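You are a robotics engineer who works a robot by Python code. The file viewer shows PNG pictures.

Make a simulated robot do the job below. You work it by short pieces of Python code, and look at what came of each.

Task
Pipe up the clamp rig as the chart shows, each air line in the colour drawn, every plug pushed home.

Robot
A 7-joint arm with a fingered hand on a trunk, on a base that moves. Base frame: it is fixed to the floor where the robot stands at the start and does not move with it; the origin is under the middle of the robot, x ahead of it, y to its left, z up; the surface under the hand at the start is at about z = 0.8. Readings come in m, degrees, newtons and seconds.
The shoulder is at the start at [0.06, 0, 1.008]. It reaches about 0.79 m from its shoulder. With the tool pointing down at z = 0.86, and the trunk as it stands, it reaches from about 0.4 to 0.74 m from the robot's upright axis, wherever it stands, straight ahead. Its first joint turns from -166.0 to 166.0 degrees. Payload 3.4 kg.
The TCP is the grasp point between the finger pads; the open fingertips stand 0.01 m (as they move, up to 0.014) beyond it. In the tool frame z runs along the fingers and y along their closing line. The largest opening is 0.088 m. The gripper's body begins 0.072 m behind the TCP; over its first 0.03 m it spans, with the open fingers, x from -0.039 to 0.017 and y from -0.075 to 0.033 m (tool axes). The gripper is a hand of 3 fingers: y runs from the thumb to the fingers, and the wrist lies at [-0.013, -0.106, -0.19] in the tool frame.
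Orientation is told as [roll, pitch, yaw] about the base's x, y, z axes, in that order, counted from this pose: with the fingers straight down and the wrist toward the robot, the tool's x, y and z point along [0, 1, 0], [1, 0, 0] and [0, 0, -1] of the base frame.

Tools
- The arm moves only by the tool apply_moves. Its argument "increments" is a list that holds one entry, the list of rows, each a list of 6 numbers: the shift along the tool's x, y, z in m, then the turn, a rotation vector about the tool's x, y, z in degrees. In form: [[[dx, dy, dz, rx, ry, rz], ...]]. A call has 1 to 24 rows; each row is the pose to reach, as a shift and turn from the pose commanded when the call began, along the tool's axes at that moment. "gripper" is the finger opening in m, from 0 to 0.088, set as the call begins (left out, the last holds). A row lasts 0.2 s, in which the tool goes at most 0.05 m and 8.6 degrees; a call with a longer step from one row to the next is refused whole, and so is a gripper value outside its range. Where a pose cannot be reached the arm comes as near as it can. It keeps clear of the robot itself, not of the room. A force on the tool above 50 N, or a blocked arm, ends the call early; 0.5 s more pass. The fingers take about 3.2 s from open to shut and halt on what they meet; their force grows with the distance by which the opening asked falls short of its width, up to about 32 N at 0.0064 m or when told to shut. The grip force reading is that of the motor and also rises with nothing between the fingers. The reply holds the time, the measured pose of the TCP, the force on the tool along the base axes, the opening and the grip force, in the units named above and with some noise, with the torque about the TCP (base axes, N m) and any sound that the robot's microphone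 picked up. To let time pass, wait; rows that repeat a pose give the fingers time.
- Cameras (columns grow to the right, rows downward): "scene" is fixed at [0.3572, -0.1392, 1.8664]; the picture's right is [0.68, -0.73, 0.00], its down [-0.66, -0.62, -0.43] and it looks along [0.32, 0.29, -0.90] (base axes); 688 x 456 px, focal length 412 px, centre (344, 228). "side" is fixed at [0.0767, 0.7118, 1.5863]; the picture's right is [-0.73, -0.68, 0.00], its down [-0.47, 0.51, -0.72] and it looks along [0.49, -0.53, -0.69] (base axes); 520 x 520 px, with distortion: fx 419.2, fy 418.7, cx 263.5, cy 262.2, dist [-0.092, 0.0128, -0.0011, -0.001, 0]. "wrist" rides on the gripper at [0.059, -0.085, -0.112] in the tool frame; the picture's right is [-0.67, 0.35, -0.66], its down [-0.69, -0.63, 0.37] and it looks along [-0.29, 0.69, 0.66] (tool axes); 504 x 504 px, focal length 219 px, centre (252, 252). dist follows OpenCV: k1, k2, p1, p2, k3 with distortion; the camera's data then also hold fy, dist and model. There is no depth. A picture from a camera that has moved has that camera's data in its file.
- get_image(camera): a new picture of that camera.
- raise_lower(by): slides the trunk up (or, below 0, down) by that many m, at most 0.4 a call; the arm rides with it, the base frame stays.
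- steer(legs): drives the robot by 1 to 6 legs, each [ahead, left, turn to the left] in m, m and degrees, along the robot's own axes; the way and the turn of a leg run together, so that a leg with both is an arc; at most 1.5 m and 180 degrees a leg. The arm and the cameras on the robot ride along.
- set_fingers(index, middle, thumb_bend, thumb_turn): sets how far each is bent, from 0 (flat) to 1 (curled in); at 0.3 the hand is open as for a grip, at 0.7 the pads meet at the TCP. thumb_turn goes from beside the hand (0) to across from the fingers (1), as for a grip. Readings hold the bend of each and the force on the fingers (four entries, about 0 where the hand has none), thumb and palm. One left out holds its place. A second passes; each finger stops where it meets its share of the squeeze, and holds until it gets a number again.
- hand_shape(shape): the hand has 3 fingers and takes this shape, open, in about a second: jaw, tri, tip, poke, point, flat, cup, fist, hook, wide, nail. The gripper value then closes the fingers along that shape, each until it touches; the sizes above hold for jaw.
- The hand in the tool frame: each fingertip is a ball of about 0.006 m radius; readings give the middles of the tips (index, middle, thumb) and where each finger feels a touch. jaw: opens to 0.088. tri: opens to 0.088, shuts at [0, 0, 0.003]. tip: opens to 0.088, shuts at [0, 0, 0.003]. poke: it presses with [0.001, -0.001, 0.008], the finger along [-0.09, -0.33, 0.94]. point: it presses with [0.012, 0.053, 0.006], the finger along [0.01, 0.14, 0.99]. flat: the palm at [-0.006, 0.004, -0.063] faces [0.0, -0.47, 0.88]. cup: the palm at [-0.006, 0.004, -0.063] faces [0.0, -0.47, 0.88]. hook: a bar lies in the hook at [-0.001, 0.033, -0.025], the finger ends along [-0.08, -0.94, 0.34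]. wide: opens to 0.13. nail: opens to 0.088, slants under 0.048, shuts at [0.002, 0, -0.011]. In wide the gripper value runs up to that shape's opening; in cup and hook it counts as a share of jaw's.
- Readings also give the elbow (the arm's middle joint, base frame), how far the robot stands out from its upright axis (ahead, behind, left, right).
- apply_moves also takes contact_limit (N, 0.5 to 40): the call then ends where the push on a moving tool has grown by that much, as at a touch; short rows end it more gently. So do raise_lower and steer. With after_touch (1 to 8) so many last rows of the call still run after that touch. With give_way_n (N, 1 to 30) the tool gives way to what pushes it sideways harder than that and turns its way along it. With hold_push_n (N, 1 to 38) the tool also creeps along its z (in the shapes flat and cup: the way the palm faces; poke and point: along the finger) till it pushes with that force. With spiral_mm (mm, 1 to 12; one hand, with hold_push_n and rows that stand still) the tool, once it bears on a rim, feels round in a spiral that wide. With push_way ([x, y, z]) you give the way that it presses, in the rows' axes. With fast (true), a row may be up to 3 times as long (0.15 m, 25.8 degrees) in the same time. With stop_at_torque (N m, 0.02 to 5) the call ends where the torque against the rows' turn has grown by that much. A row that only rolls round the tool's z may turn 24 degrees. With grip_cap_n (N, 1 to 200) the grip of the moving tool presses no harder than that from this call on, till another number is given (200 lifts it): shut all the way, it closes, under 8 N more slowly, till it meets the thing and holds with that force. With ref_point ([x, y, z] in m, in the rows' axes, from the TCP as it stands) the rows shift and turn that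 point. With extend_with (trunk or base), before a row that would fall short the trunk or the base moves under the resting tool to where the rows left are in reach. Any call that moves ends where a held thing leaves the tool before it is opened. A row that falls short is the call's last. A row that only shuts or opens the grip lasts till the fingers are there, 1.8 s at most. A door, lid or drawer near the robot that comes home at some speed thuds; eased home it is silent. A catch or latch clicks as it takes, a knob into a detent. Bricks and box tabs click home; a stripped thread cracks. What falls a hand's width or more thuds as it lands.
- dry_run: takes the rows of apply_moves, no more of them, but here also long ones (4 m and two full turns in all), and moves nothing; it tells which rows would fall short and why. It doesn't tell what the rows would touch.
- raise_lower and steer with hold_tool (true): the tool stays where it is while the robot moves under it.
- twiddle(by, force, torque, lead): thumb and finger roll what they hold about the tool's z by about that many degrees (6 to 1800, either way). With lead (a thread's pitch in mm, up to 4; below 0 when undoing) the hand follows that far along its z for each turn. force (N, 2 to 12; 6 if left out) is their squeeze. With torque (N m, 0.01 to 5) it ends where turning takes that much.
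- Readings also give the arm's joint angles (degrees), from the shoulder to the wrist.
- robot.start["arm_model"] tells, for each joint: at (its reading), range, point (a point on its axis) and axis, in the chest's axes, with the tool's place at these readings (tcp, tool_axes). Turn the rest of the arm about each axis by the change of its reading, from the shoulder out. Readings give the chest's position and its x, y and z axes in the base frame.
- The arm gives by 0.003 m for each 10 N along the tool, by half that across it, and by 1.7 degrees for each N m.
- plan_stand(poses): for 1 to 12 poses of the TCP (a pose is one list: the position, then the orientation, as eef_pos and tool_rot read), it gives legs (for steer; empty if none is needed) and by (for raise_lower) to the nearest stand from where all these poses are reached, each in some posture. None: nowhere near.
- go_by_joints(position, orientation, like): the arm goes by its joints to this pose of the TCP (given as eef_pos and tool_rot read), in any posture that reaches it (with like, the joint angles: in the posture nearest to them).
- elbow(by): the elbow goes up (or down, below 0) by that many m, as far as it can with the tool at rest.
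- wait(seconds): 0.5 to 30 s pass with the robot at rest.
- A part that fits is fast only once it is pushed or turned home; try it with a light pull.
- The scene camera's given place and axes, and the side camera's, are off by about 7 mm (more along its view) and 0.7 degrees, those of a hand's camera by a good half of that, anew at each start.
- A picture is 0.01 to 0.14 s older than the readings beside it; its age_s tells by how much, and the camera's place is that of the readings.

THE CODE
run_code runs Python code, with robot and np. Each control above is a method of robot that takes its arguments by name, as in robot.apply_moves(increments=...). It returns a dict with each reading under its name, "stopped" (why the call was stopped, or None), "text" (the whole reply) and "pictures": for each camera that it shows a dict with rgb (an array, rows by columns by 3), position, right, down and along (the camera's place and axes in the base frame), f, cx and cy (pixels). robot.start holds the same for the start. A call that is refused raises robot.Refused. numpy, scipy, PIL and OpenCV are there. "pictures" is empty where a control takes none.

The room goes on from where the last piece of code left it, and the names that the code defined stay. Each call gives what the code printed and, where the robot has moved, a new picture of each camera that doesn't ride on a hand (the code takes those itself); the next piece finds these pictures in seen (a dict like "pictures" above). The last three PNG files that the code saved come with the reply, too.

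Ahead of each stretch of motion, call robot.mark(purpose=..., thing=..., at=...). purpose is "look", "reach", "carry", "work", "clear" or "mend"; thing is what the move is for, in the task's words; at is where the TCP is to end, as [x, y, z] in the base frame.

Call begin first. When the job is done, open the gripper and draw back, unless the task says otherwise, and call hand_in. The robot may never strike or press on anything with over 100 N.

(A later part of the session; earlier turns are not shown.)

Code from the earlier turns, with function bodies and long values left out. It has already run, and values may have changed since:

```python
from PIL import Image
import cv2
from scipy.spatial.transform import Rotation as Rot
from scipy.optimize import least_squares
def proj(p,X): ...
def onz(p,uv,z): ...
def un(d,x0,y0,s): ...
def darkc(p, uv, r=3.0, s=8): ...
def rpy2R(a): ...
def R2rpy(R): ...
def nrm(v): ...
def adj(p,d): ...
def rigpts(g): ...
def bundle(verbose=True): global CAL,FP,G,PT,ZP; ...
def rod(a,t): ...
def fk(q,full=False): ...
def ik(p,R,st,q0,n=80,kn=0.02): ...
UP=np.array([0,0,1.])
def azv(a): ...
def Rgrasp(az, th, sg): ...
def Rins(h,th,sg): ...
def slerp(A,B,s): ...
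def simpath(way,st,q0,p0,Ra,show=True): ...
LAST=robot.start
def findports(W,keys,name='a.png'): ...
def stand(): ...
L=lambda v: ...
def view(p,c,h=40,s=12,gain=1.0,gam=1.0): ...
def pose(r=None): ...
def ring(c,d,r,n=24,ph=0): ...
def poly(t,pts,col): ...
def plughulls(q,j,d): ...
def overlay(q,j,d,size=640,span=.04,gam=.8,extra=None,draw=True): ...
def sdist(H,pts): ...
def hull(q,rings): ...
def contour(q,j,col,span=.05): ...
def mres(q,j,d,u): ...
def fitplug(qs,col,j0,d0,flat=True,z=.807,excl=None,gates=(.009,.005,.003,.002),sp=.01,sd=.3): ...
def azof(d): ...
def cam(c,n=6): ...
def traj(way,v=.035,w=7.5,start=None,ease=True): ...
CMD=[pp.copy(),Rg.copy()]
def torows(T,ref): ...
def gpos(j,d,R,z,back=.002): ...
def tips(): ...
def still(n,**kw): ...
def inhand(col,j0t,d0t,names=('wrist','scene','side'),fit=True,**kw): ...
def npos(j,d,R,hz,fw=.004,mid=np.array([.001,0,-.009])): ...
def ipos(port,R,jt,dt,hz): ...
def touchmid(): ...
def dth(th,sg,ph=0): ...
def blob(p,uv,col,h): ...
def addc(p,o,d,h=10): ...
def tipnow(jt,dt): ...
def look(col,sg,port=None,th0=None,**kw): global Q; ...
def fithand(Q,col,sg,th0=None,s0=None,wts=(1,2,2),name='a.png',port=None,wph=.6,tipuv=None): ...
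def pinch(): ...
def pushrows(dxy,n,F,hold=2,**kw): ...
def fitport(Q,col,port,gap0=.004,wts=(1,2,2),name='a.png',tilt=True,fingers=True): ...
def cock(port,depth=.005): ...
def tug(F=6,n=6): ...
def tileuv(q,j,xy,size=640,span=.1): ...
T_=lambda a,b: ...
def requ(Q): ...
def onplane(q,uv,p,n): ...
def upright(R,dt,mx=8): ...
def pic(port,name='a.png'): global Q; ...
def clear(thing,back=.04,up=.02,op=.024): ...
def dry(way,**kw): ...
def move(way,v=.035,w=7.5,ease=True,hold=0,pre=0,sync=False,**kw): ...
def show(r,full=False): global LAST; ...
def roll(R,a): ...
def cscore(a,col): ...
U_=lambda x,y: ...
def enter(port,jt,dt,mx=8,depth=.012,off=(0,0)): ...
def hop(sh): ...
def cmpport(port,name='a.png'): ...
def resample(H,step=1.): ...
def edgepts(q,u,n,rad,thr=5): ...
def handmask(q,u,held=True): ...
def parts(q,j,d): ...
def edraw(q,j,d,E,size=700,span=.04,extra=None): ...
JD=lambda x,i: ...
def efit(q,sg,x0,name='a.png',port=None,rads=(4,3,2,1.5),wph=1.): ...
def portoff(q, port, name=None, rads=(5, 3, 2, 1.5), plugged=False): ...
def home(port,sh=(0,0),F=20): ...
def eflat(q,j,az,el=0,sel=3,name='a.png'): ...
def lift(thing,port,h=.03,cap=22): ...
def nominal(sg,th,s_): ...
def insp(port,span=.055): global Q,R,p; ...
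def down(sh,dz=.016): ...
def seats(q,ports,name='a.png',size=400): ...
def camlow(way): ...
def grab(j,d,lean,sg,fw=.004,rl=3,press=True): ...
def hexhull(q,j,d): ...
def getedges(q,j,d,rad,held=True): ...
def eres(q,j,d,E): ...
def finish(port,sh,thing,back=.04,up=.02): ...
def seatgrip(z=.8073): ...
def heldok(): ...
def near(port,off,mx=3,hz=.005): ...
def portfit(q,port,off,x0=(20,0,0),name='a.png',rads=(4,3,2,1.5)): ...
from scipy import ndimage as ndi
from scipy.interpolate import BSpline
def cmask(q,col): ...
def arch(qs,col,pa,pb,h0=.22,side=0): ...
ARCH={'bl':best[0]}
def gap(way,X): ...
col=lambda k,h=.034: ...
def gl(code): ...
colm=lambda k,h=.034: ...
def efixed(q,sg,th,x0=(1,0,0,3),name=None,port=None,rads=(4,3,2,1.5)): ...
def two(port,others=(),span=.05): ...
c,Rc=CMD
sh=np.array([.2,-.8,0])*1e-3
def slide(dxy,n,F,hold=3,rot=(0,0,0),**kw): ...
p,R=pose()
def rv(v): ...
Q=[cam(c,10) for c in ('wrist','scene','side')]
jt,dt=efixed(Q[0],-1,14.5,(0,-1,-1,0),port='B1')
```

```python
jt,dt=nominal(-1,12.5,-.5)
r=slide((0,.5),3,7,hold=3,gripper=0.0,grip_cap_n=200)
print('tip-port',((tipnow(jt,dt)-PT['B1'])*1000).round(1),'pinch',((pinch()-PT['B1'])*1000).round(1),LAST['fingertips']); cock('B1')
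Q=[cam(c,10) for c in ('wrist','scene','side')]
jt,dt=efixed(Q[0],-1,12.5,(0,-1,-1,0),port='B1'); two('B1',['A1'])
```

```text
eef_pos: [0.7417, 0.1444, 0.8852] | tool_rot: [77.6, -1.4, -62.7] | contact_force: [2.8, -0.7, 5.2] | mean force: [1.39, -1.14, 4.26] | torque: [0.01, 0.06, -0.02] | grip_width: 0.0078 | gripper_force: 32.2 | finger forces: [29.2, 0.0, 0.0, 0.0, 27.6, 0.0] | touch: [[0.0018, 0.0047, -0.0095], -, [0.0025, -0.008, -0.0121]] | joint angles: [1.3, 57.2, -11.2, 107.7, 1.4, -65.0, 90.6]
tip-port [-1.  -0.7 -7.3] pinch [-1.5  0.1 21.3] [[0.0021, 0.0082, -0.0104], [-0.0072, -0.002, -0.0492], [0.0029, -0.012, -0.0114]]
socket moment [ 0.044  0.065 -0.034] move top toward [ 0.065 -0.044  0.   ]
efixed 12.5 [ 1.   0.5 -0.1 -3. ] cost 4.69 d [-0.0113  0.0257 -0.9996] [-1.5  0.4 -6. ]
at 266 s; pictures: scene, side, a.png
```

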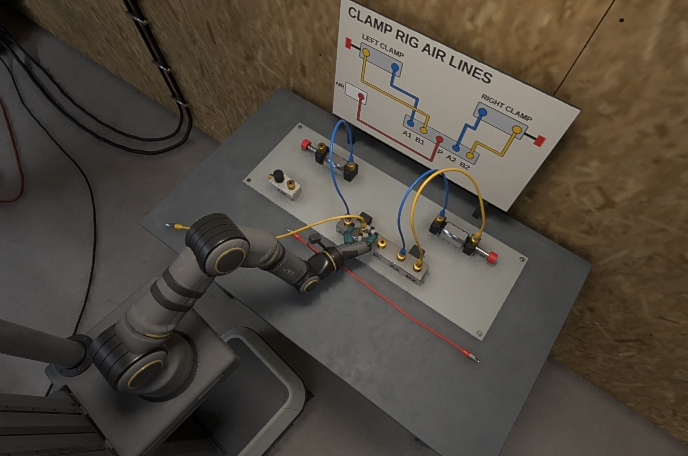

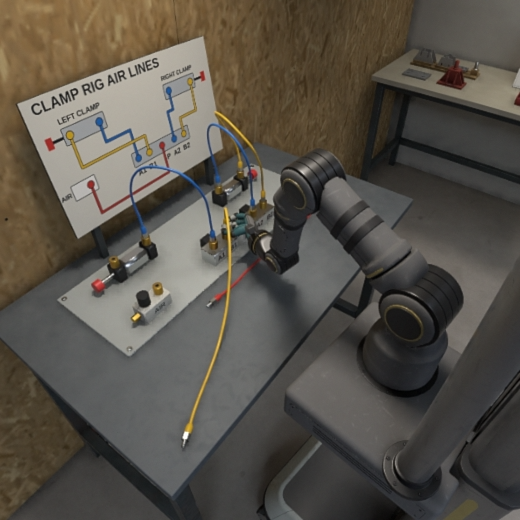

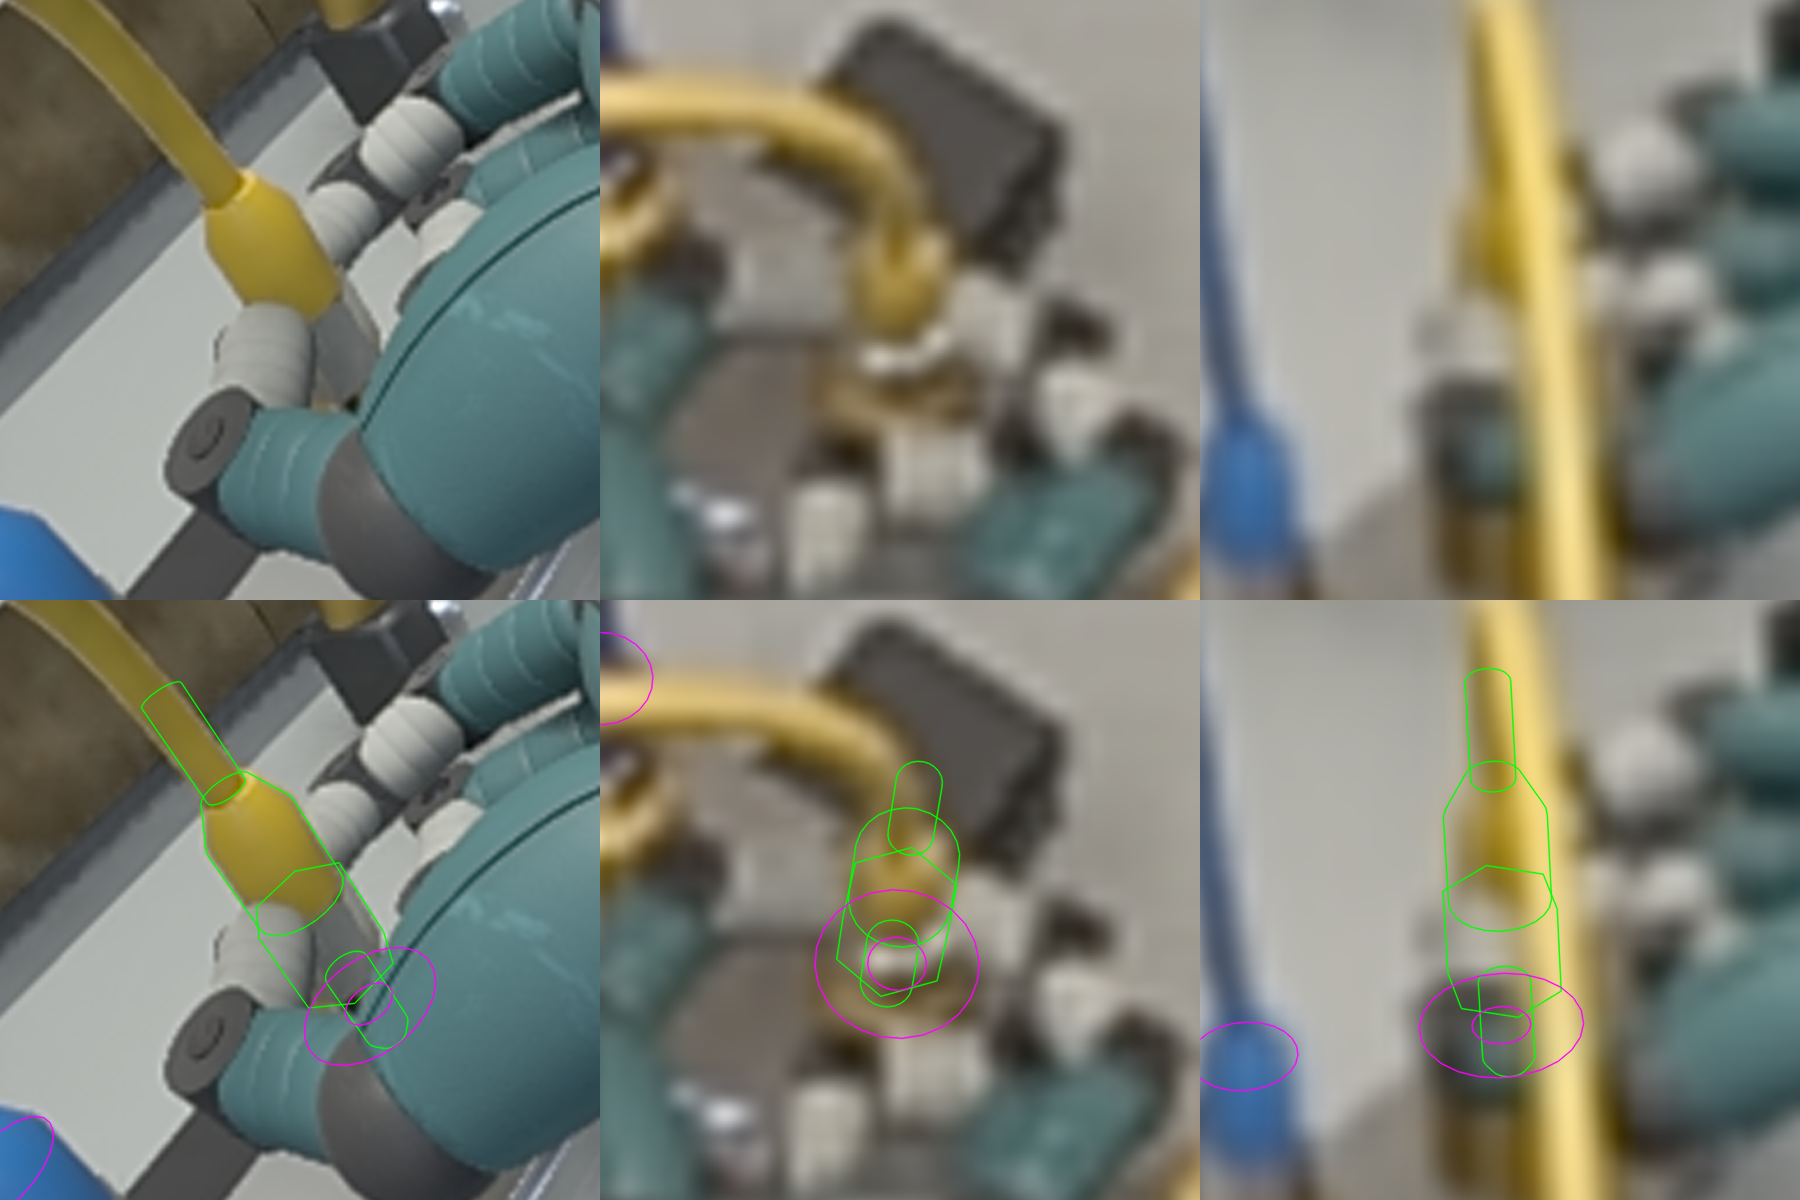

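```python
def finish(port,sh,thing,back=.04,up=.02,op=.024):
    r=pushrows(np.array(sh)*1e-3,3,22,hold=7,grip_cap_n=200); ok='snap' in r['text']; print('pinch-port',((pinch()-PT[port])*1000).round(1),LAST['fingertips']); cock(port)
    if ok:
        r=tug(5,6); ok=r['contact_force'][2]<-2.5
        if ok: clear(thing,back,up,op)
    return ok
ok=finish('B1',(0.8,2.2),'yellow plug in port B1',op=.021,up=.012); print(ok)
Q=[cam(c,8) for c in ('wrist','scene','side')]
Image.fromarray(np.hstack([overlay(q,PT['B1']+UP*.014,-UP,600,span=.045,gam=.7,draw=False) for q in Q])).save('b.png')
```

```text
eef_pos: [0.7437, 0.1451, 0.8741] | tool_rot: [77.9, -1.6, -62.7] | contact_force: [3.9, -2.5, 18.9] | mean force: [3.36, -2.3, 15.31] | torque: [-0.1, 0.17, 0.04] | grip_width: 0.0073 | gripper_force: 31.6 | finger forces: [34.1, 0.0, 0.1, 0.1, 29.6, 0.0] | touch: [[0.0026, 0.0059, -0.0092], -, [0.0043, -0.0074, -0.0117]] | joint angles: [1.5, 59.9, -10.7, 105.6, 2.1, -65.9, 90.1] | heard: snap
pinch-port [ 0.5 -0.4 11.6] [[0.0033, 0.0092, -0.0105], [-0.0072, -0.002, -0.0492], [0.0041, -0.0108, -0.0129]]
socket moment [-0.013  0.03   0.002] move top toward [ 0.03   0.013 -0.   ]
eef_pos: [0.7428, 0.1461, 0.8802] | tool_rot: [77.6, -1.1, -62.7] | contact_force: [0.0, 0.5, -10.3] | mean force: [1.64, -1.28, -2.42] | torque: [0.11, -0.06, 0.02] | grip_width: 0.0052 | gripper_force: 32.0 | finger forces: [28.4, 0.0, 0.0, 0.0, 31.7, 0.0] | touch: [[0.003, 0.0069, -0.0103], -, [0.0006, -0.0072, -0.0111]] | joint angles: [1.6, 58.2, -10.5, 107.1, 1.7, -65.2, 90.3]
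pinch rose mm 4.382973547690239
eef_pos: [0.7061, 0.1289, 0.8911] | tool_rot: [77.5, -1.0, -62.7] | contact_force: [-1.4, 0.1, -0.5] | torque: [0.0, -0.02, -0.01] | grip_width: 0.0223 | gripper_force: 0.1 | finger forces: [0.0, 0.0, 0.0, 0.0, 0.0, 0.0] | joint angles: [3.7, 53.6, -12.3, 115.9, -2.4, -69.8, 92.1]
rows 6 off cmd mm [-1.1  1.  -1.1] deg [ 0.   0.1 -0. ]
True
at 272 s; pictures: scene, side, b.png
```

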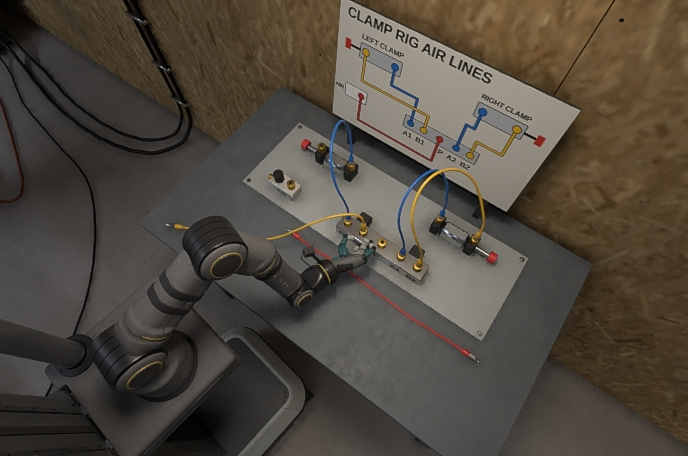

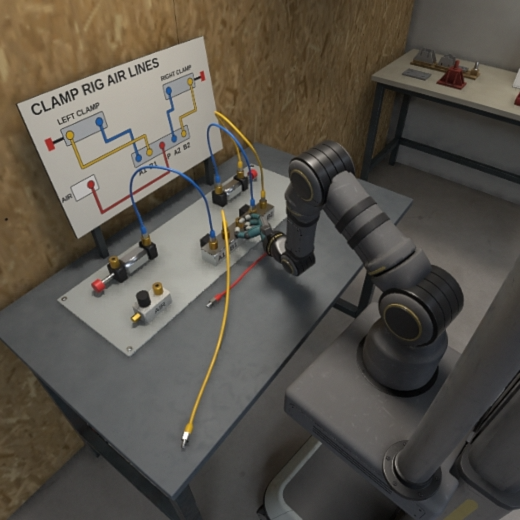

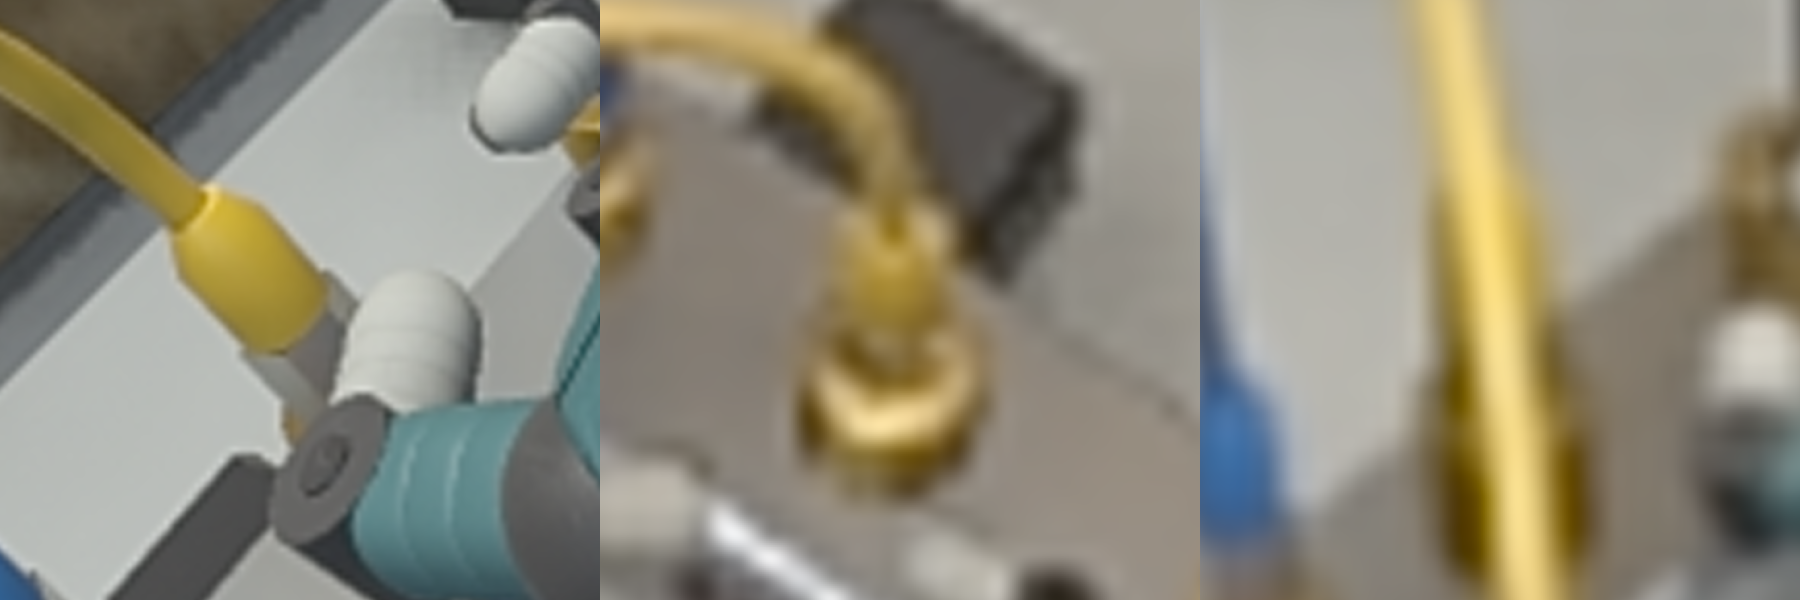

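```python
jL,dL=fitplug(Q[1:],'Y',onz(Q[2],(188,433),.8075),azv(116),z=.8075)
Image.fromarray(np.hstack([overlay(q,jL,dL,500,span=.05) for q in Q[1:]])).save('b.png')
def hose(qs,col,A,ta,B,tb,C0):
    kn=np.r_[0,0,0,np.linspace(0,1,len(C0)+2),1,1,1]; t=np.linspace(0,1,90); C0=np.array(C0,float)
    cur=lambda x:BSpline(kn,np.vstack([A,A+ta*.02,x.reshape(-1,3),B+tb*.025,B]),3)(t)
    D=[ndi.gaussian_filter(ndi.distance_transform_edt(~cmask(q,col))-ndi.distance_transform_edt(cmask(q,col)).clip(0,1)+1,.8) for q in qs]
    def res(x):
        X=cur(x); return np.concatenate([ndi.map_coordinates(d,proj(q,X)[:,::-1].T,order=1,mode='nearest') for q,d in zip(qs,D)]+[(x-C0.ravel())*15,np.minimum(X[:,2]-.803,0)*300])
    s=least_squares(res,C0.ravel(),loss='cauchy',f_scale=3,x_scale=.01); return cur(s.x)
def showcurve(X,name='a.png',h=150,s=2.5):
    ims=[]
    for q in Q[1:]:
        t,f=view(q,proj(q,X.mean(0)),h,s)
        for e in f(proj(q,X)): cv2.circle(t,tuple(e.astype(int)),1,(0,255,0),-1)
        ims.append(t)
    Image.fromarray(np.hstack(ims)).save(name)
YH=hose(Q[1:],'Y',PT['B1']+UP*.034,UP,jL-dL*.02,-dL,[[.72,.155,.97],[.66,.21,.92],[.57,.30,.81],[.48,.42,.803]]); print(YH[::8]); showcurve(YH)
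Rg=roll(Rgrasp(azof(dL),8,1),3); ph=npos(jL,dL,Rg,.023,fw=.003); Ra=CMD[1].copy()
way=[(np.array([.63,.14,.92]),slerp(Ra,Rg,.12)),(np.array([.555,.29,.905]),slerp(Ra,Rg,.5)),(ph+[.02,-.04,.03],slerp(Ra,Rg,.95)),(ph,Rg)]
print(dry(way),camlow(way),gap(way,YH))
SH=np.array([.18,.228,1.085]); print([round(float(np.linalg.norm(p+R@[-.013,-.106,-.19]-SH)),2) for p,R in traj(way,start=tuple(CMD))])
```

```text
fit [0.4087 0.5547 0.8075] az 116.5 el 0.0 n [20, 49] rms 0.63
[[0.7333 0.1415 0.9026]
 [0.7265 0.1509 0.9346]
 [0.7052 0.1736 0.96  ]
 [0.6696 0.2011 0.9579]
 [0.6321 0.2269 0.9376]
 [0.6104 0.2457 0.9218]
 [0.6049 0.2559 0.9146]
 [0.6009 0.2596 0.9033]
 [0.5838 0.2725 0.8814]
 [0.5402 0.3307 0.8525]
 [0.4709 0.4432 0.8233]
 [0.4201 0.532  0.8077]]
20 would fall short: row 9, 10, 11, 12, 13, 14, 15, 16, 17, 18, 19, 20 (row 9: joint 4 at its end (1 is at the shoulder); short by 0.034 m and 7.0 degrees; another posture of the arm reaches the last pose; with extend_with the robot looks for a place from which the rows are in reach)
False 0.9314369808465406 [37. 55. 74. 75. 65. 50. 35. 27. 26. 38. 43. 45. 46. 46. 44. 40. 35. 24. 15. 15.]
[0.35, 0.33, 0.3, 0.28, 0.27, 0.25, 0.24, 0.23, 0.22, 0.21, 0.2, 0.2, 0.2, 0.21, 0.22, 0.23, 0.25, 0.27, 0.29, 0.3]
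at 272 s; pictures: scene, side, b.png, a.png
```

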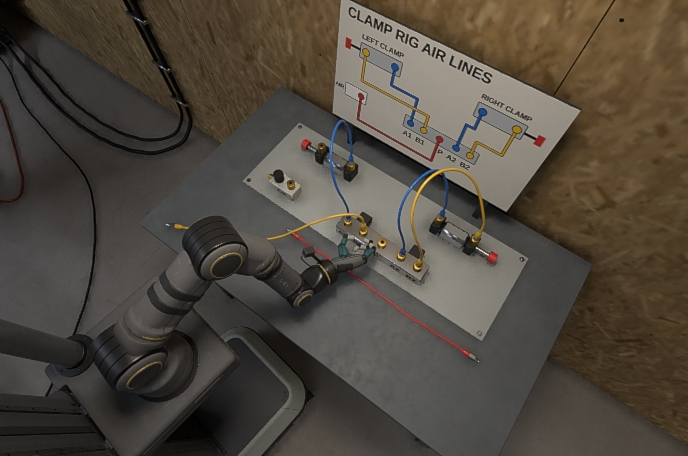

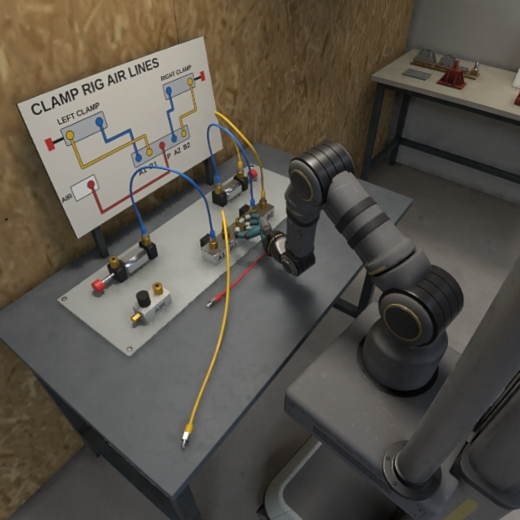

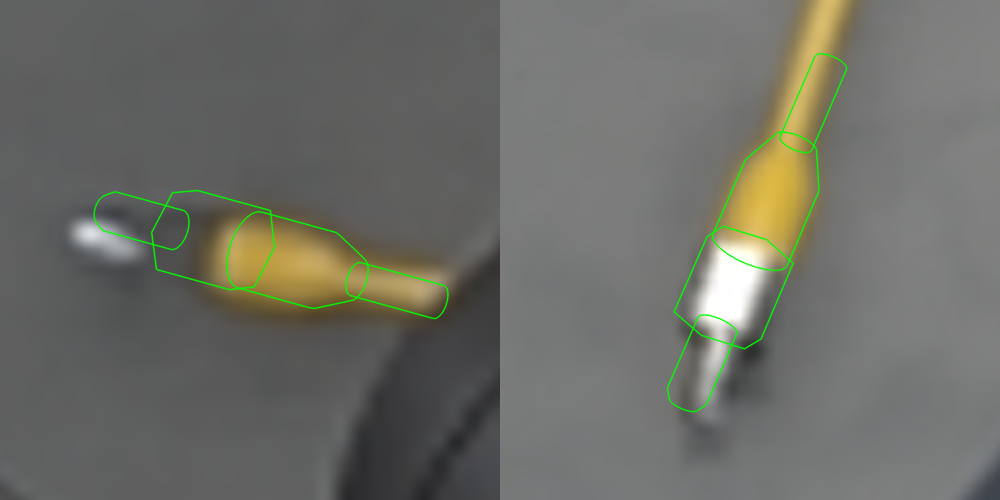

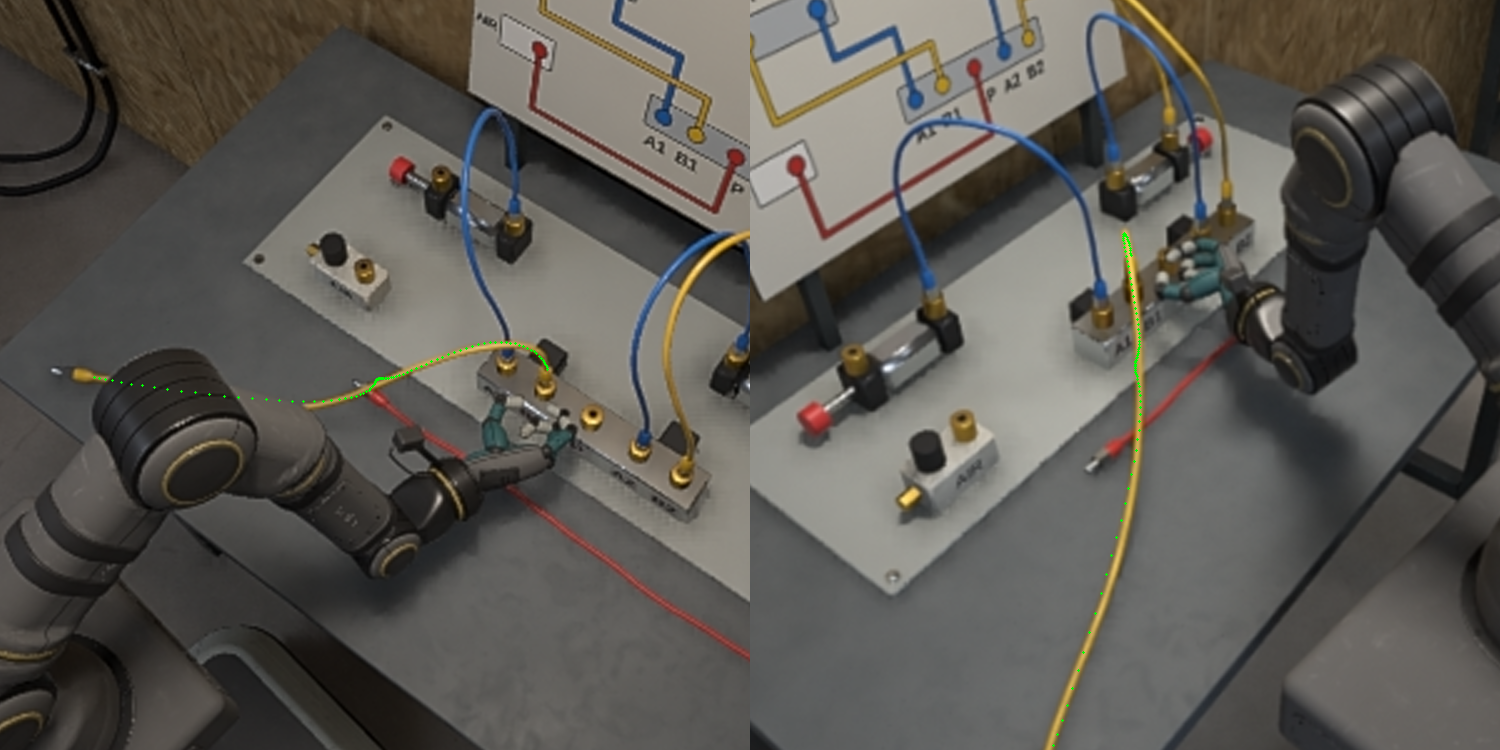

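```python
jL=np.array([.4075,.556,.8075]); dL=azv(123.5)
Rg=roll(Rgrasp(azof(dL),8,1),3); ph=npos(jL,dL,Rg,.023,fw=.003)
way=[(np.array([.635,.135,.935]),slerp(Ra,Rg,.3)),(np.array([.61,.27,.965]),slerp(Ra,Rg,.68)),(np.array([.515,.465,.895]),slerp(Ra,Rg,.92)),(ph+[.012,-.008,.02],Rg),(ph,Rg)]
g_=gap(way,YH); print(dry(way),g_,gap(way,ARCH['bl']).min())
wd=lambda way:[round(float(np.linalg.norm(p+R@[-.013,-.106,-.19]-SH)),2) for p,R in traj(way,start=tuple(CMD))]; print(wd(way))
if dry(way) and g_[:-3].min()>15:
    robot.mark(purpose='reach',thing='free plug of the second yellow air line',at=L(npos(jL,dL,Rg,.007,fw=.003)))
    move(way,sync=True); print(tips())
    Q=[cam(c,8) for c in ('wrist','scene','side')]
    j1,d1=eflat(Q[0],jL,azof(dL))
    Image.fromarray(np.hstack([overlay(q,j1,d1,500,span=.05) for q in Q[1:]])).save('b.png')
```

```text
True [34. 46. 61. 72. 73. 71. 62. 47. 31. 24. 36. 52. 70. 92. 94. 92. 87. 81. 73. 62. 50. 32. 20. 17.] 64.0
[0.36, 0.35, 0.33, 0.32, 0.31, 0.31, 0.31, 0.31, 0.31, 0.3, 0.3, 0.3, 0.29, 0.28, 0.28, 0.28, 0.28, 0.28, 0.28, 0.28, 0.28, 0.29, 0.29, 0.29]
eef_pos: [0.4067, 0.5578, 0.8136] | tool_rot: [7.7, -3.2, 33.6] | contact_force: [-0.2, 0.6, -0.3] | torque: [0.01, -0.01, 0.0] | grip_width: 0.0223 | gripper_force: 0.1 | finger forces: [0.1, 0.0, 0.0, 0.0, 0.0, 0.0] | joint angles: [-83.7, 35.5, -26.0, 133.4, 1.8, -24.4, 34.0]
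rows 24 off cmd mm [ 0.6 -1.2 -0.4] deg [-0.1 -0.3  0.1]
[[0.4202 0.568  0.825 ]
 [0.4087 0.5445 0.8524]
 [0.3923 0.5482 0.8247]]
eflat [406.6 556.3 117.9  -1. ] [24, 0, 38, 6] med 0.23
at 278 s; pictures: scene, side, a.png, b.png
```

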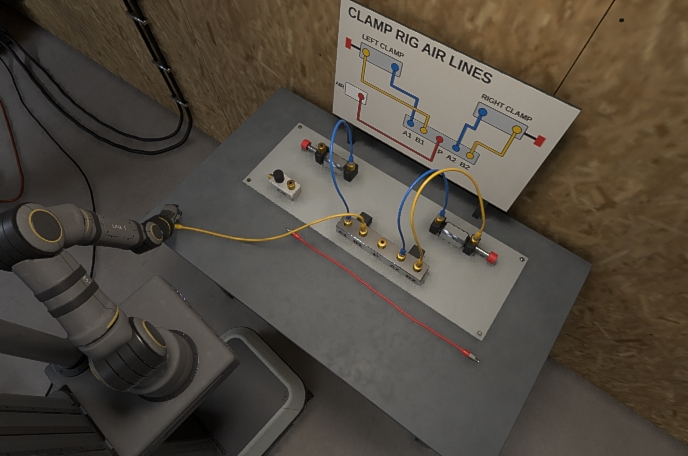

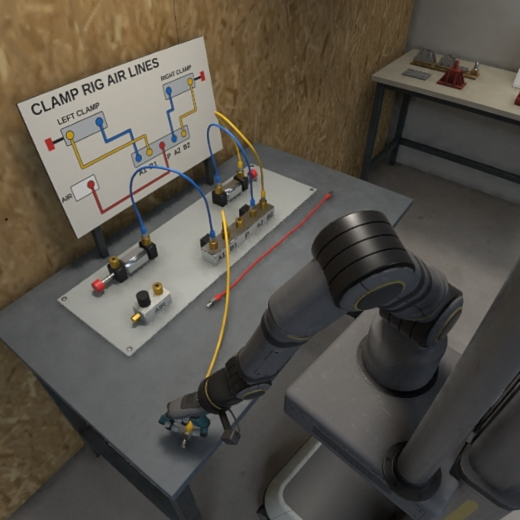

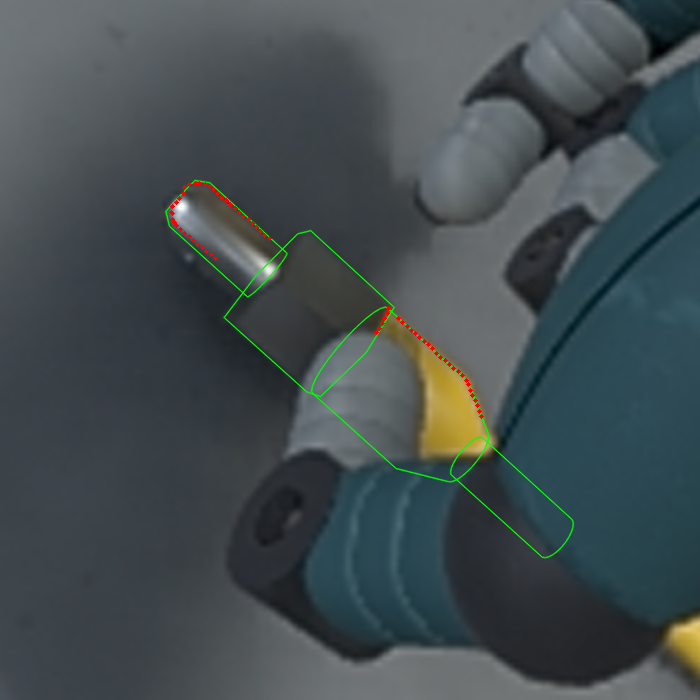

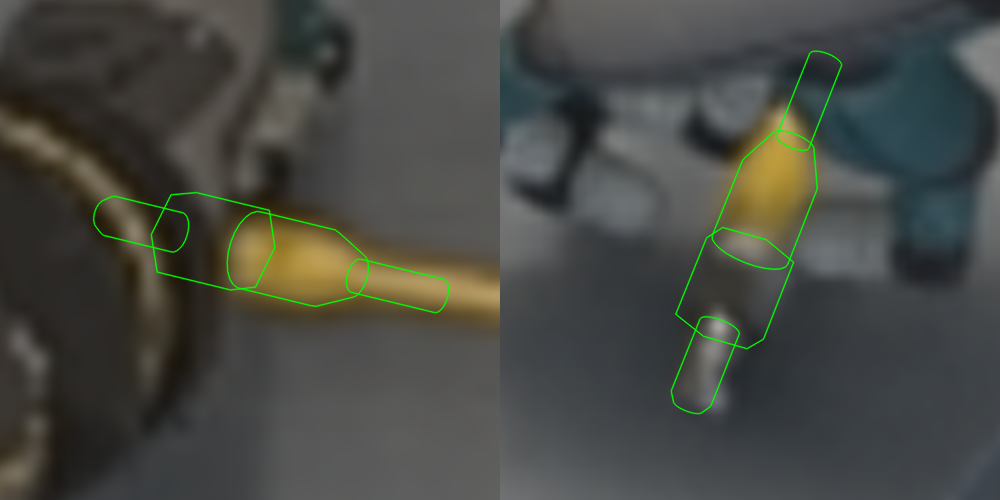

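```python
def grab2(j,d,lean,sg,fw=.004,rl=3):
    ft=np.array(LAST['fingertips']); mid=(ft[0]+ft[2])/2
    Rg=roll(Rgrasp(azof(d),lean,sg),rl); pe=npos(j,d,Rg,.0045,fw=fw,mid=mid)
    move([(pe+UP*.011,Rg),(pe,Rg)],v=.004,w=4,contact_limit=3); print(tips()[[0,2]])
    z=pinch()[2]; c,Rc=CMD; dz=0 if .8062<=z<=.8078 else .807-z
    r=move([(c+UP*(dz+1e-5),Rc)],v=.002,ease=False,hold=3,gripper=0.0,grip_cap_n=5)
    print(r['fingertips'],tips()[[0,2]]); return .8057<pinch()[2]<.8079 and .008<LAST['grip_width']<.016
ok=grab2(np.r_[j1[:2],.8075],azv(121.5),8,1,fw=.003); print(ok,heldok())
q=cam('wrist',8); jt,dt=efit(q,1,(3,8),wph=2)
```

```text
eef_pos: [0.4045, 0.5579, 0.7971] | tool_rot: [7.8, -2.6, 31.3] | contact_force: [-0.4, 0.8, 1.1] | torque: [-0.02, 0.03, 0.01] | grip_width: 0.0215 | gripper_force: 0.1 | finger forces: [0.0, 0.3, 0.0, 0.0, 0.9, 0.0] | touch: [-, -, [-0.0018, -0.0185, -0.0053]] | joint angles: [-84.0, 39.8, -24.9, 131.5, 5.3, -25.2, 35.1] | stopped in row 8: the force on the tool changed by as much as was asked; the commanded pose now lies on the ro
rows 8 off cmd mm [0. 0. 0.] deg [0. 0. 0.]
[[0.4185 0.5676 0.8083]
 [0.3895 0.5483 0.8079]]
eef_pos: [0.4044, 0.5597, 0.7948] | tool_rot: [7.8, -2.6, 31.3] | contact_force: [0.3, -0.5, 2.2] | mean force: [-0.1, -0.27, 2.9] | torque: [-0.01, 0.03, 0.03] | grip_width: 0.0135 | gripper_force: 4.9 | finger forces: [3.2, 0.0, 0.0, 0.0, 5.8, 0.1] | touch: [[0.0028, 0.0068, -0.0133], -, [-0.0003, -0.0119, -0.0096]] | joint angles: [-83.9, 40.0, -24.8, 131.5, 5.3, -25.4, 35.1]
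rows 4 off cmd mm [-0.1  1.8 -1.2] deg [-0.  0.  0.]
[[0.0027, 0.0105, -0.0106], [-0.006, -0.0039, -0.044], [0.0024, -0.0127, -0.0118]] [[0.4123 0.5659 0.8061]
 [0.3927 0.5535 0.8062]]
True True
efit [ 5.5  0.3  0.  11.4  0.9] perp 2.2 [15, 0, 35, 19] med 0.23 d [-0.5032  0.862  -0.0618]
at 282 s; pictures: scene, side, a.png
```

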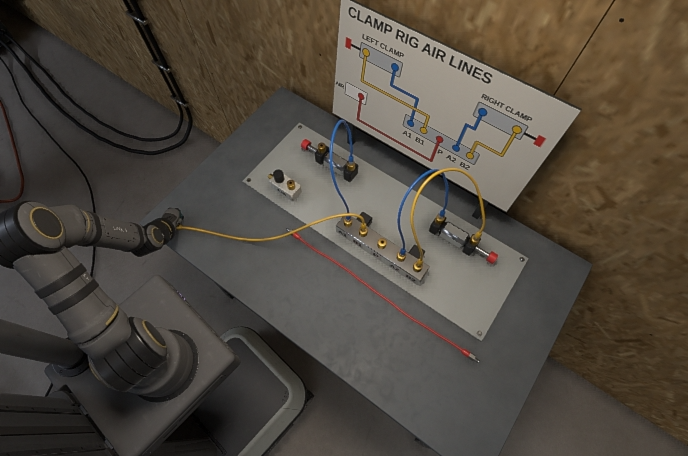

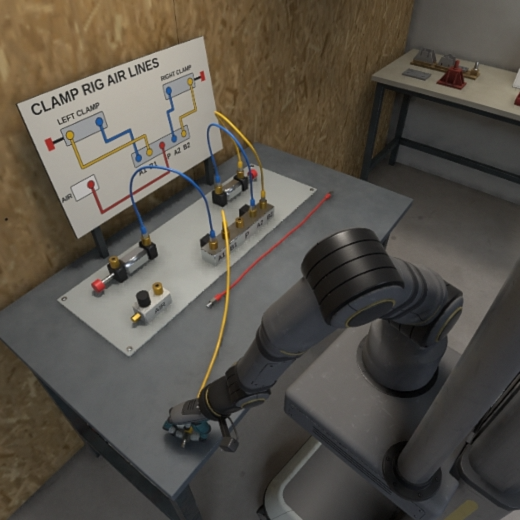

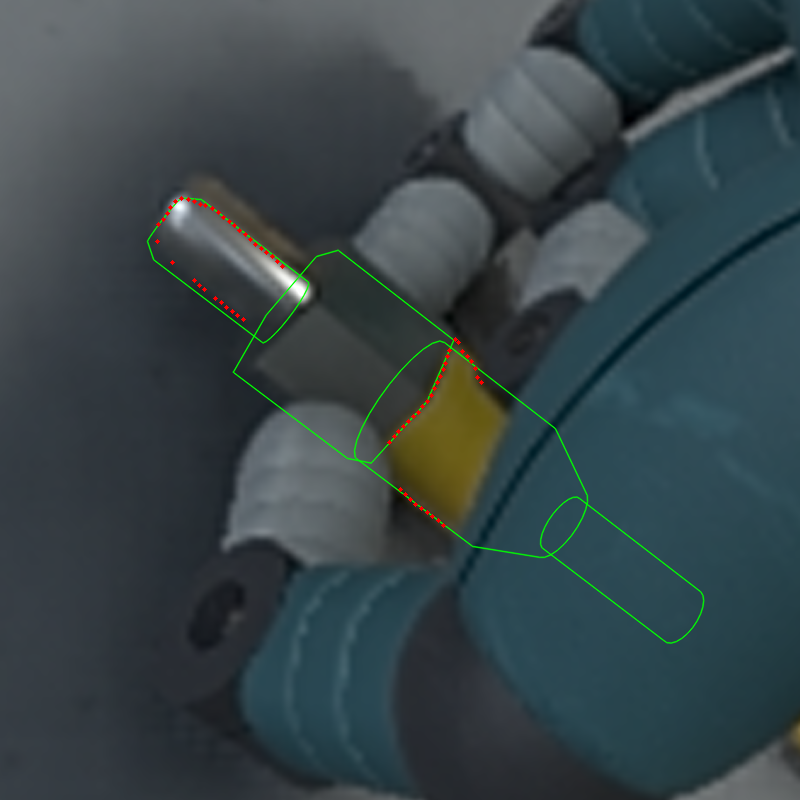

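```python
CMD[:]=pose()
robot.mark(purpose='carry',thing='yellow plug to the left clamp, outer port',at=L(PT['LY']+[.011,.001,.035]))
move([(CMD[0]+[.004,-.005,.035],CMD[1])],v=.009,grip_cap_n=26,gripper=0.0,pre=1); print(LAST['fingertips'],heldok())
q=cam('wrist',8); jt,dt=efit(q,1,(5,10),wph=2)
Ra=CMD[1].copy(); Ri=Rins(4,9,1); pi_=ipos('LY',Ri,jt,dt,.016)
way=[(np.array([.48,.525,.90]),slerp(Ra,Ri,.2)),(np.array([.62,.48,.975]),slerp(Ra,Ri,.6)),(np.array([.78,.435,.985]),slerp(Ra,Ri,.93)),(pi_+[-.012,.002,.03],Ri),(pi_,Ri)]
AIRP=np.vstack([colm('AIR',0),[[.70,.425,.88],[.70,.425,.865],[.69,.37,.845],[.72,.37,.845]]])
print(dry(way,v=.03,w=6.5),wd(way)); print(gap(way,ARCH['bl'])); print(gap(way,colm('A1'))); print(gap(way,AIRP))
```

```text
eef_pos: [0.4106, 0.555, 0.8282] | tool_rot: [7.7, -2.7, 31.3] | contact_force: [-0.3, -0.1, 0.2] | torque: [0.0, 0.04, 0.01] | grip_width: 0.0 | gripper_force: 24.7 | finger forces: [23.0, 11.1, 0.1, 0.0, 20.6, 0.0] | touch: [[0.0013, 0.0028, -0.0114], [-0.0058, 0.0056, -0.0272], [0.0017, -0.001, -0.0119]] | joint angles: [-84.6, 31.8, -27.5, 134.4, 4.1, -20.8, 32.4]
rows 7 off cmd mm [ 2.2  0.3 -1.6] deg [-0.  -0.1 -0. ]
[[0.0028, 0.0036, -0.0113], [-0.0069, -0.0012, -0.0509], [0.003, -0.0053, -0.0132]] False
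efit [ 6.5  0.1 -0.1  0.7  1.4] perp 0.3 [3, 0, 0, 7] med 0.71 d [-0.4997  0.8575  0.1225] 
True [0.29, 0.29, 0.28, 0.29, 0.29, 0.29, 0.3, 0.3, 0.31, 0.32, 0.34, 0.35, 0.37, 0.4, 0.43, 0.46, 0.49, 0.51, 0.53, 0.53]
[396. 387. 370. 352. 335. 319. 304. 288. 270. 248. 225. 202. 172. 139. 106.  76.  55.  44.  45.  47.]
[427. 419. 409. 398. 387. 369. 353. 336. 319. 299. 280. 262. 232. 196. 163. 136. 115.  91.  76.  70.]
[271. 263. 251. 233. 216. 197. 181. 166. 151. 133. 117. 105.  99.  97.  83.  67.  58.  52.  44.  41.]
at 284 s; pictures: scene, side, a.png
```

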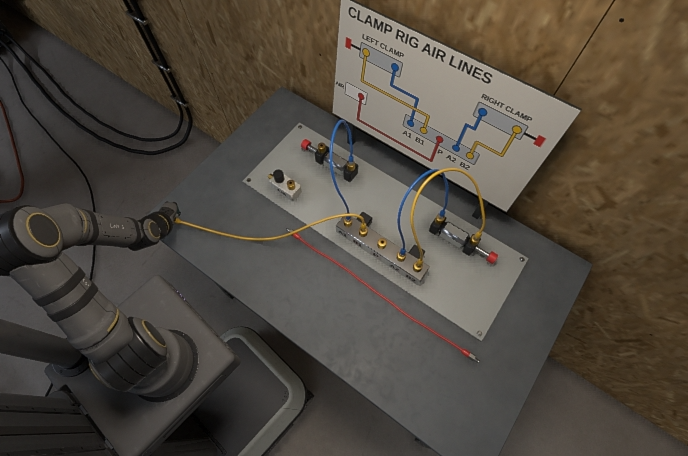

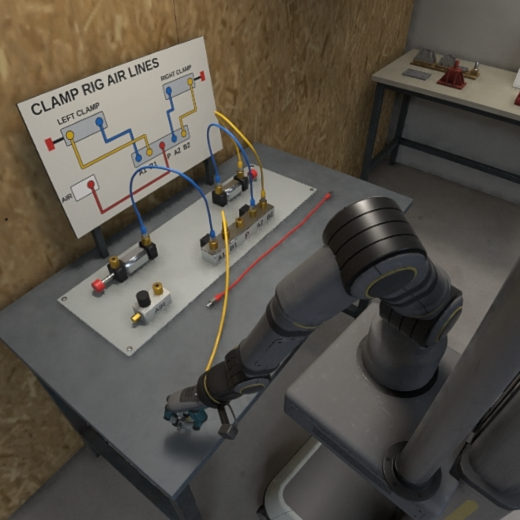

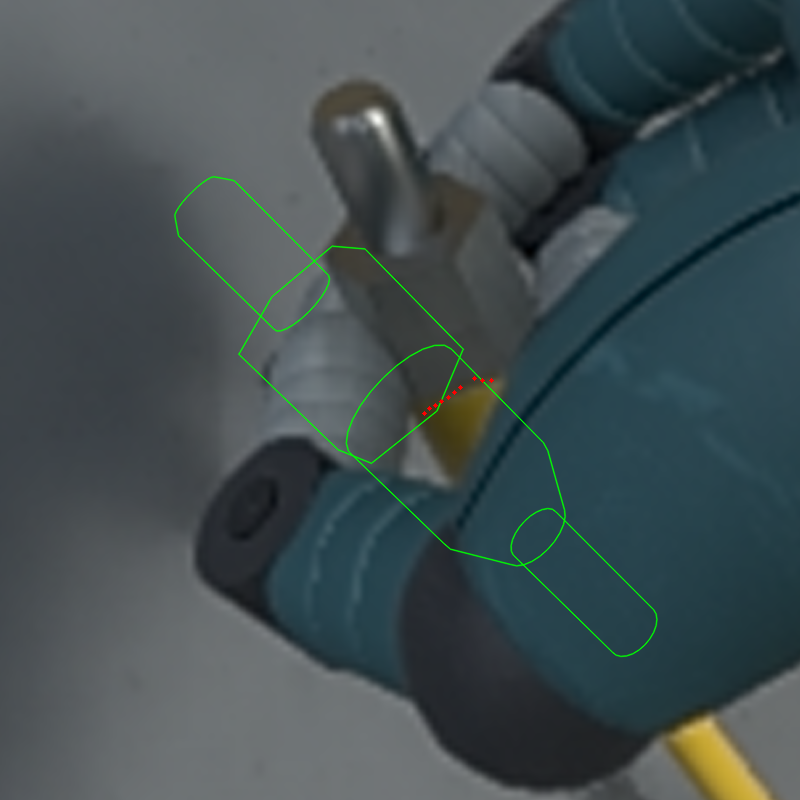

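```python
c,Rc=CMD; dz=pinch()[2]-.8105
robot.mark(purpose='mend',thing='free plug of the second yellow air line',at=L(pose()[0]-UP*dz))
move([(c-UP*dz+[-.001,.001,0],Rc)],v=.008,grip_cap_n=4,gripper=0.0); print(tips())
r=still(1,gripper=.024,grip_cap_n=200); print(tips(),LAST['fingertips'])
Q=[cam(c,8) for c in ('wrist','scene','side')]
j1,d1=eflat(Q[0],pinch()-azv(121)*.005,121)
Image.fromarray(np.hstack([overlay(q,j1,d1,500,span=.05) for q in Q[1:]])).save('b.png')
```

```text
eef_pos: [0.4081, 0.5554, 0.7996] | tool_rot: [7.7, -2.7, 31.3] | contact_force: [-1.2, -0.4, 0.4] | torque: [-0.07, -0.05, 0.03] | grip_width: 0.0 | gripper_force: 3.4 | finger forces: [7.2, 9.1, 0.1, 0.0, 4.8, 0.0] | touch: [[0.0019, 0.0032, -0.0118], [-0.0059, 0.0025, -0.0254], [0.0015, -0.003, -0.0127]] | joint angles: [-82.6, 38.8, -24.5, 132.2, 4.8, -25.4, 34.2]
rows 6 off cmd mm [ 0.7 -0.3 -0. ] deg [-0.  -0.1 -0. ]
[[0.4091 0.559  0.8085]
 [0.4115 0.5419 0.8459]
 [0.4013 0.5522 0.8101]]
eef_pos: [0.4083, 0.5557, 0.7995] | tool_rot: [8.4, -2.9, 31.3] | contact_force: [-0.2, 0.1, -0.3] | mean force: [-0.05, 0.21, 0.25] | torque: [0.02, 0.01, 0.01] | grip_width: 0.0248 | gripper_force: 0.0 | finger forces: [0.0, 0.1, 0.0, 0.1, 0.0, 0.0] | joint angles: [-82.2, 38.9, -24.1, 132.4, 4.5, -26.3, 34.5]
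[[0.4236 0.5657 0.8113]
 [0.4107 0.5421 0.838 ]
 [0.3919 0.5447 0.8097]] [[0.0022, 0.0189, -0.0107], [-0.0071, -0.0031, -0.0402], [0.0008, -0.0192, -0.0112]]
eflat [410.  554.1 114.4  -1.3] [33, 0, 32, 22] med 0.25
at 287 s; pictures: scene, side, a.png, b.png
```

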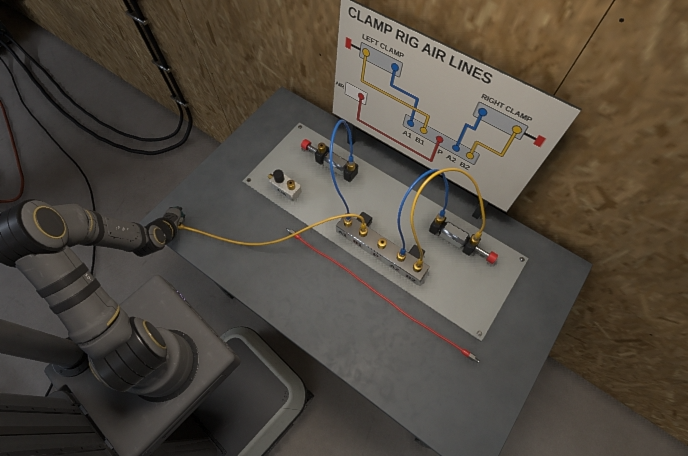

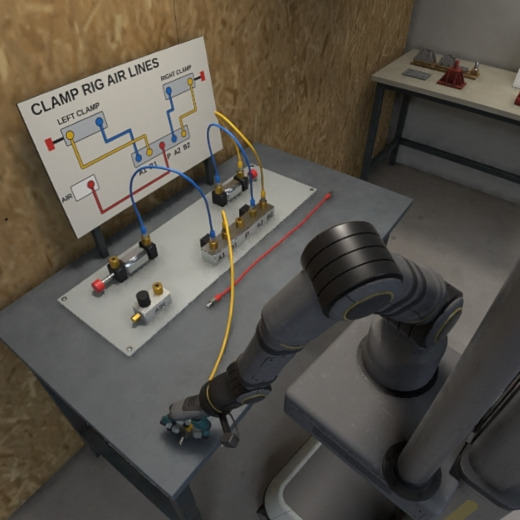

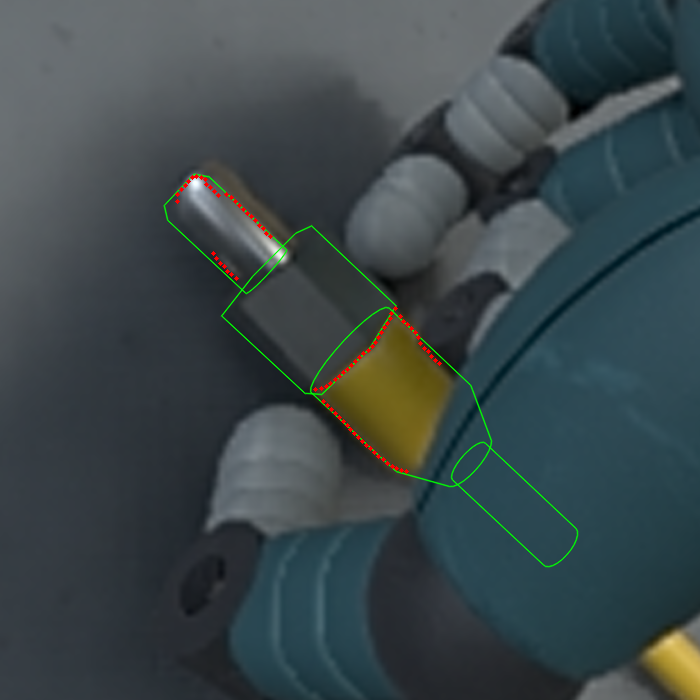

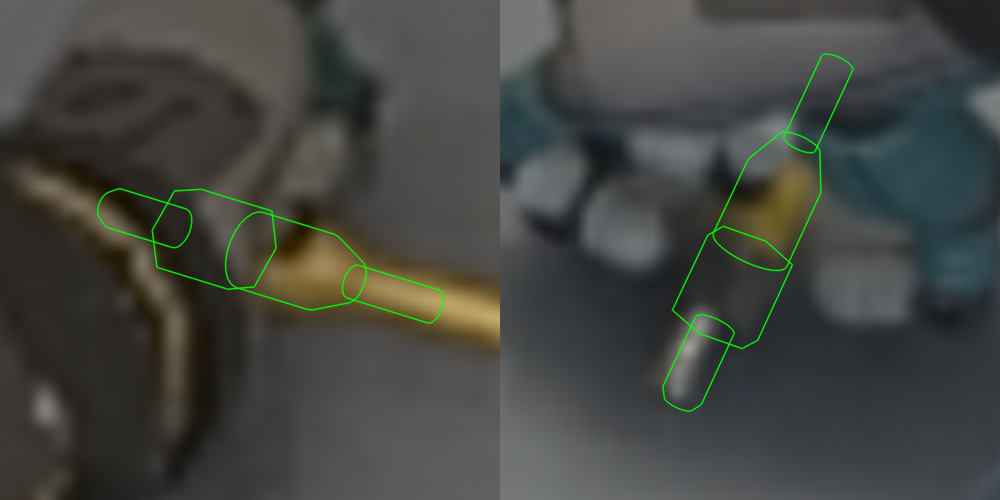

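```python
ft=np.array(LAST['fingertips']); mid=np.array([.002,-.0006,-.0111]); CMD[:]=pose()
Rg=roll(Rgrasp(114,7,1),3); pe=npos(np.r_[j1[:2],.8075],azv(114),Rg,.0082,fw=.0025,mid=mid); print((pe-CMD[0])*1000)
move([(pe,Rg)],v=.001,w=2.5,ease=False,contact_limit=3); print(tips()[[0,2]])
r=still(3,gripper=0.0,grip_cap_n=4); print(LAST['fingertips'],tips()[[0,2]],(pose()[0]+pose()[1]@mid))
q=cam('wrist',8); jt,dt=efit(q,1,(3,8),wph=2); print(jt+dt*(.003-jt[0])/dt[0])
```

```text
[ 1.9963  0.5582 -2.5142]
eef_pos: [0.4104, 0.5558, 0.7968] | tool_rot: [6.8, -2.8, 24.2] | contact_force: [-0.2, 1.0, 0.1] | torque: [0.0, 0.01, 0.0] | grip_width: 0.0243 | gripper_force: 0.0 | finger forces: [0.1, 0.1, 0.0, 0.0, 0.4, 0.0] | touch: [-, -, [-0.0026, -0.0184, -0.0051]] | joint angles: [-90.6, 41.4, -29.0, 130.6, 17.8, -21.3, 32.9]
rows 4 off cmd mm [ 0.1 -0.5 -0.2] deg [-0.3  0.1  0.2]
[[0.4256 0.5635 0.8093]
 [0.3926 0.5472 0.8071]]
eef_pos: [0.4105, 0.5556, 0.7968] | tool_rot: [6.7, -3.0, 24.2] | contact_force: [0.7, -1.1, -0.6] | mean force: [0.07, 0.11, 0.31] | torque: [-0.02, -0.02, 0.0] | grip_width: 0.0109 | gripper_force: 4.2 | finger forces: [3.0, 0.1, 0.1, 0.0, 2.6, 0.1] | touch: [[0.0033, 0.0061, -0.0113], -, [0.0017, -0.0096, -0.0137]] | joint angles: [-90.7, 41.5, -29.1, 130.6, 17.9, -21.4, 32.8]
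[[0.003, 0.0103, -0.0093], [-0.0078, -0.0035, -0.0463], [0.0022, -0.0132, -0.012]] [[0.4186 0.5613 0.8069]
 [0.3976 0.5507 0.8083]] [0.4091 0.5557 0.808 ]
efit [ 1.8  1.5 -0.4 12.4  2.7] perp 6.0 [16, 0, 35, 18] med 0.29 d [-0.3601  0.9279 -0.0966] 
[ 0.003   0.0001 -0.011 ]
at 290 s; pictures: scene, side, a.png
```

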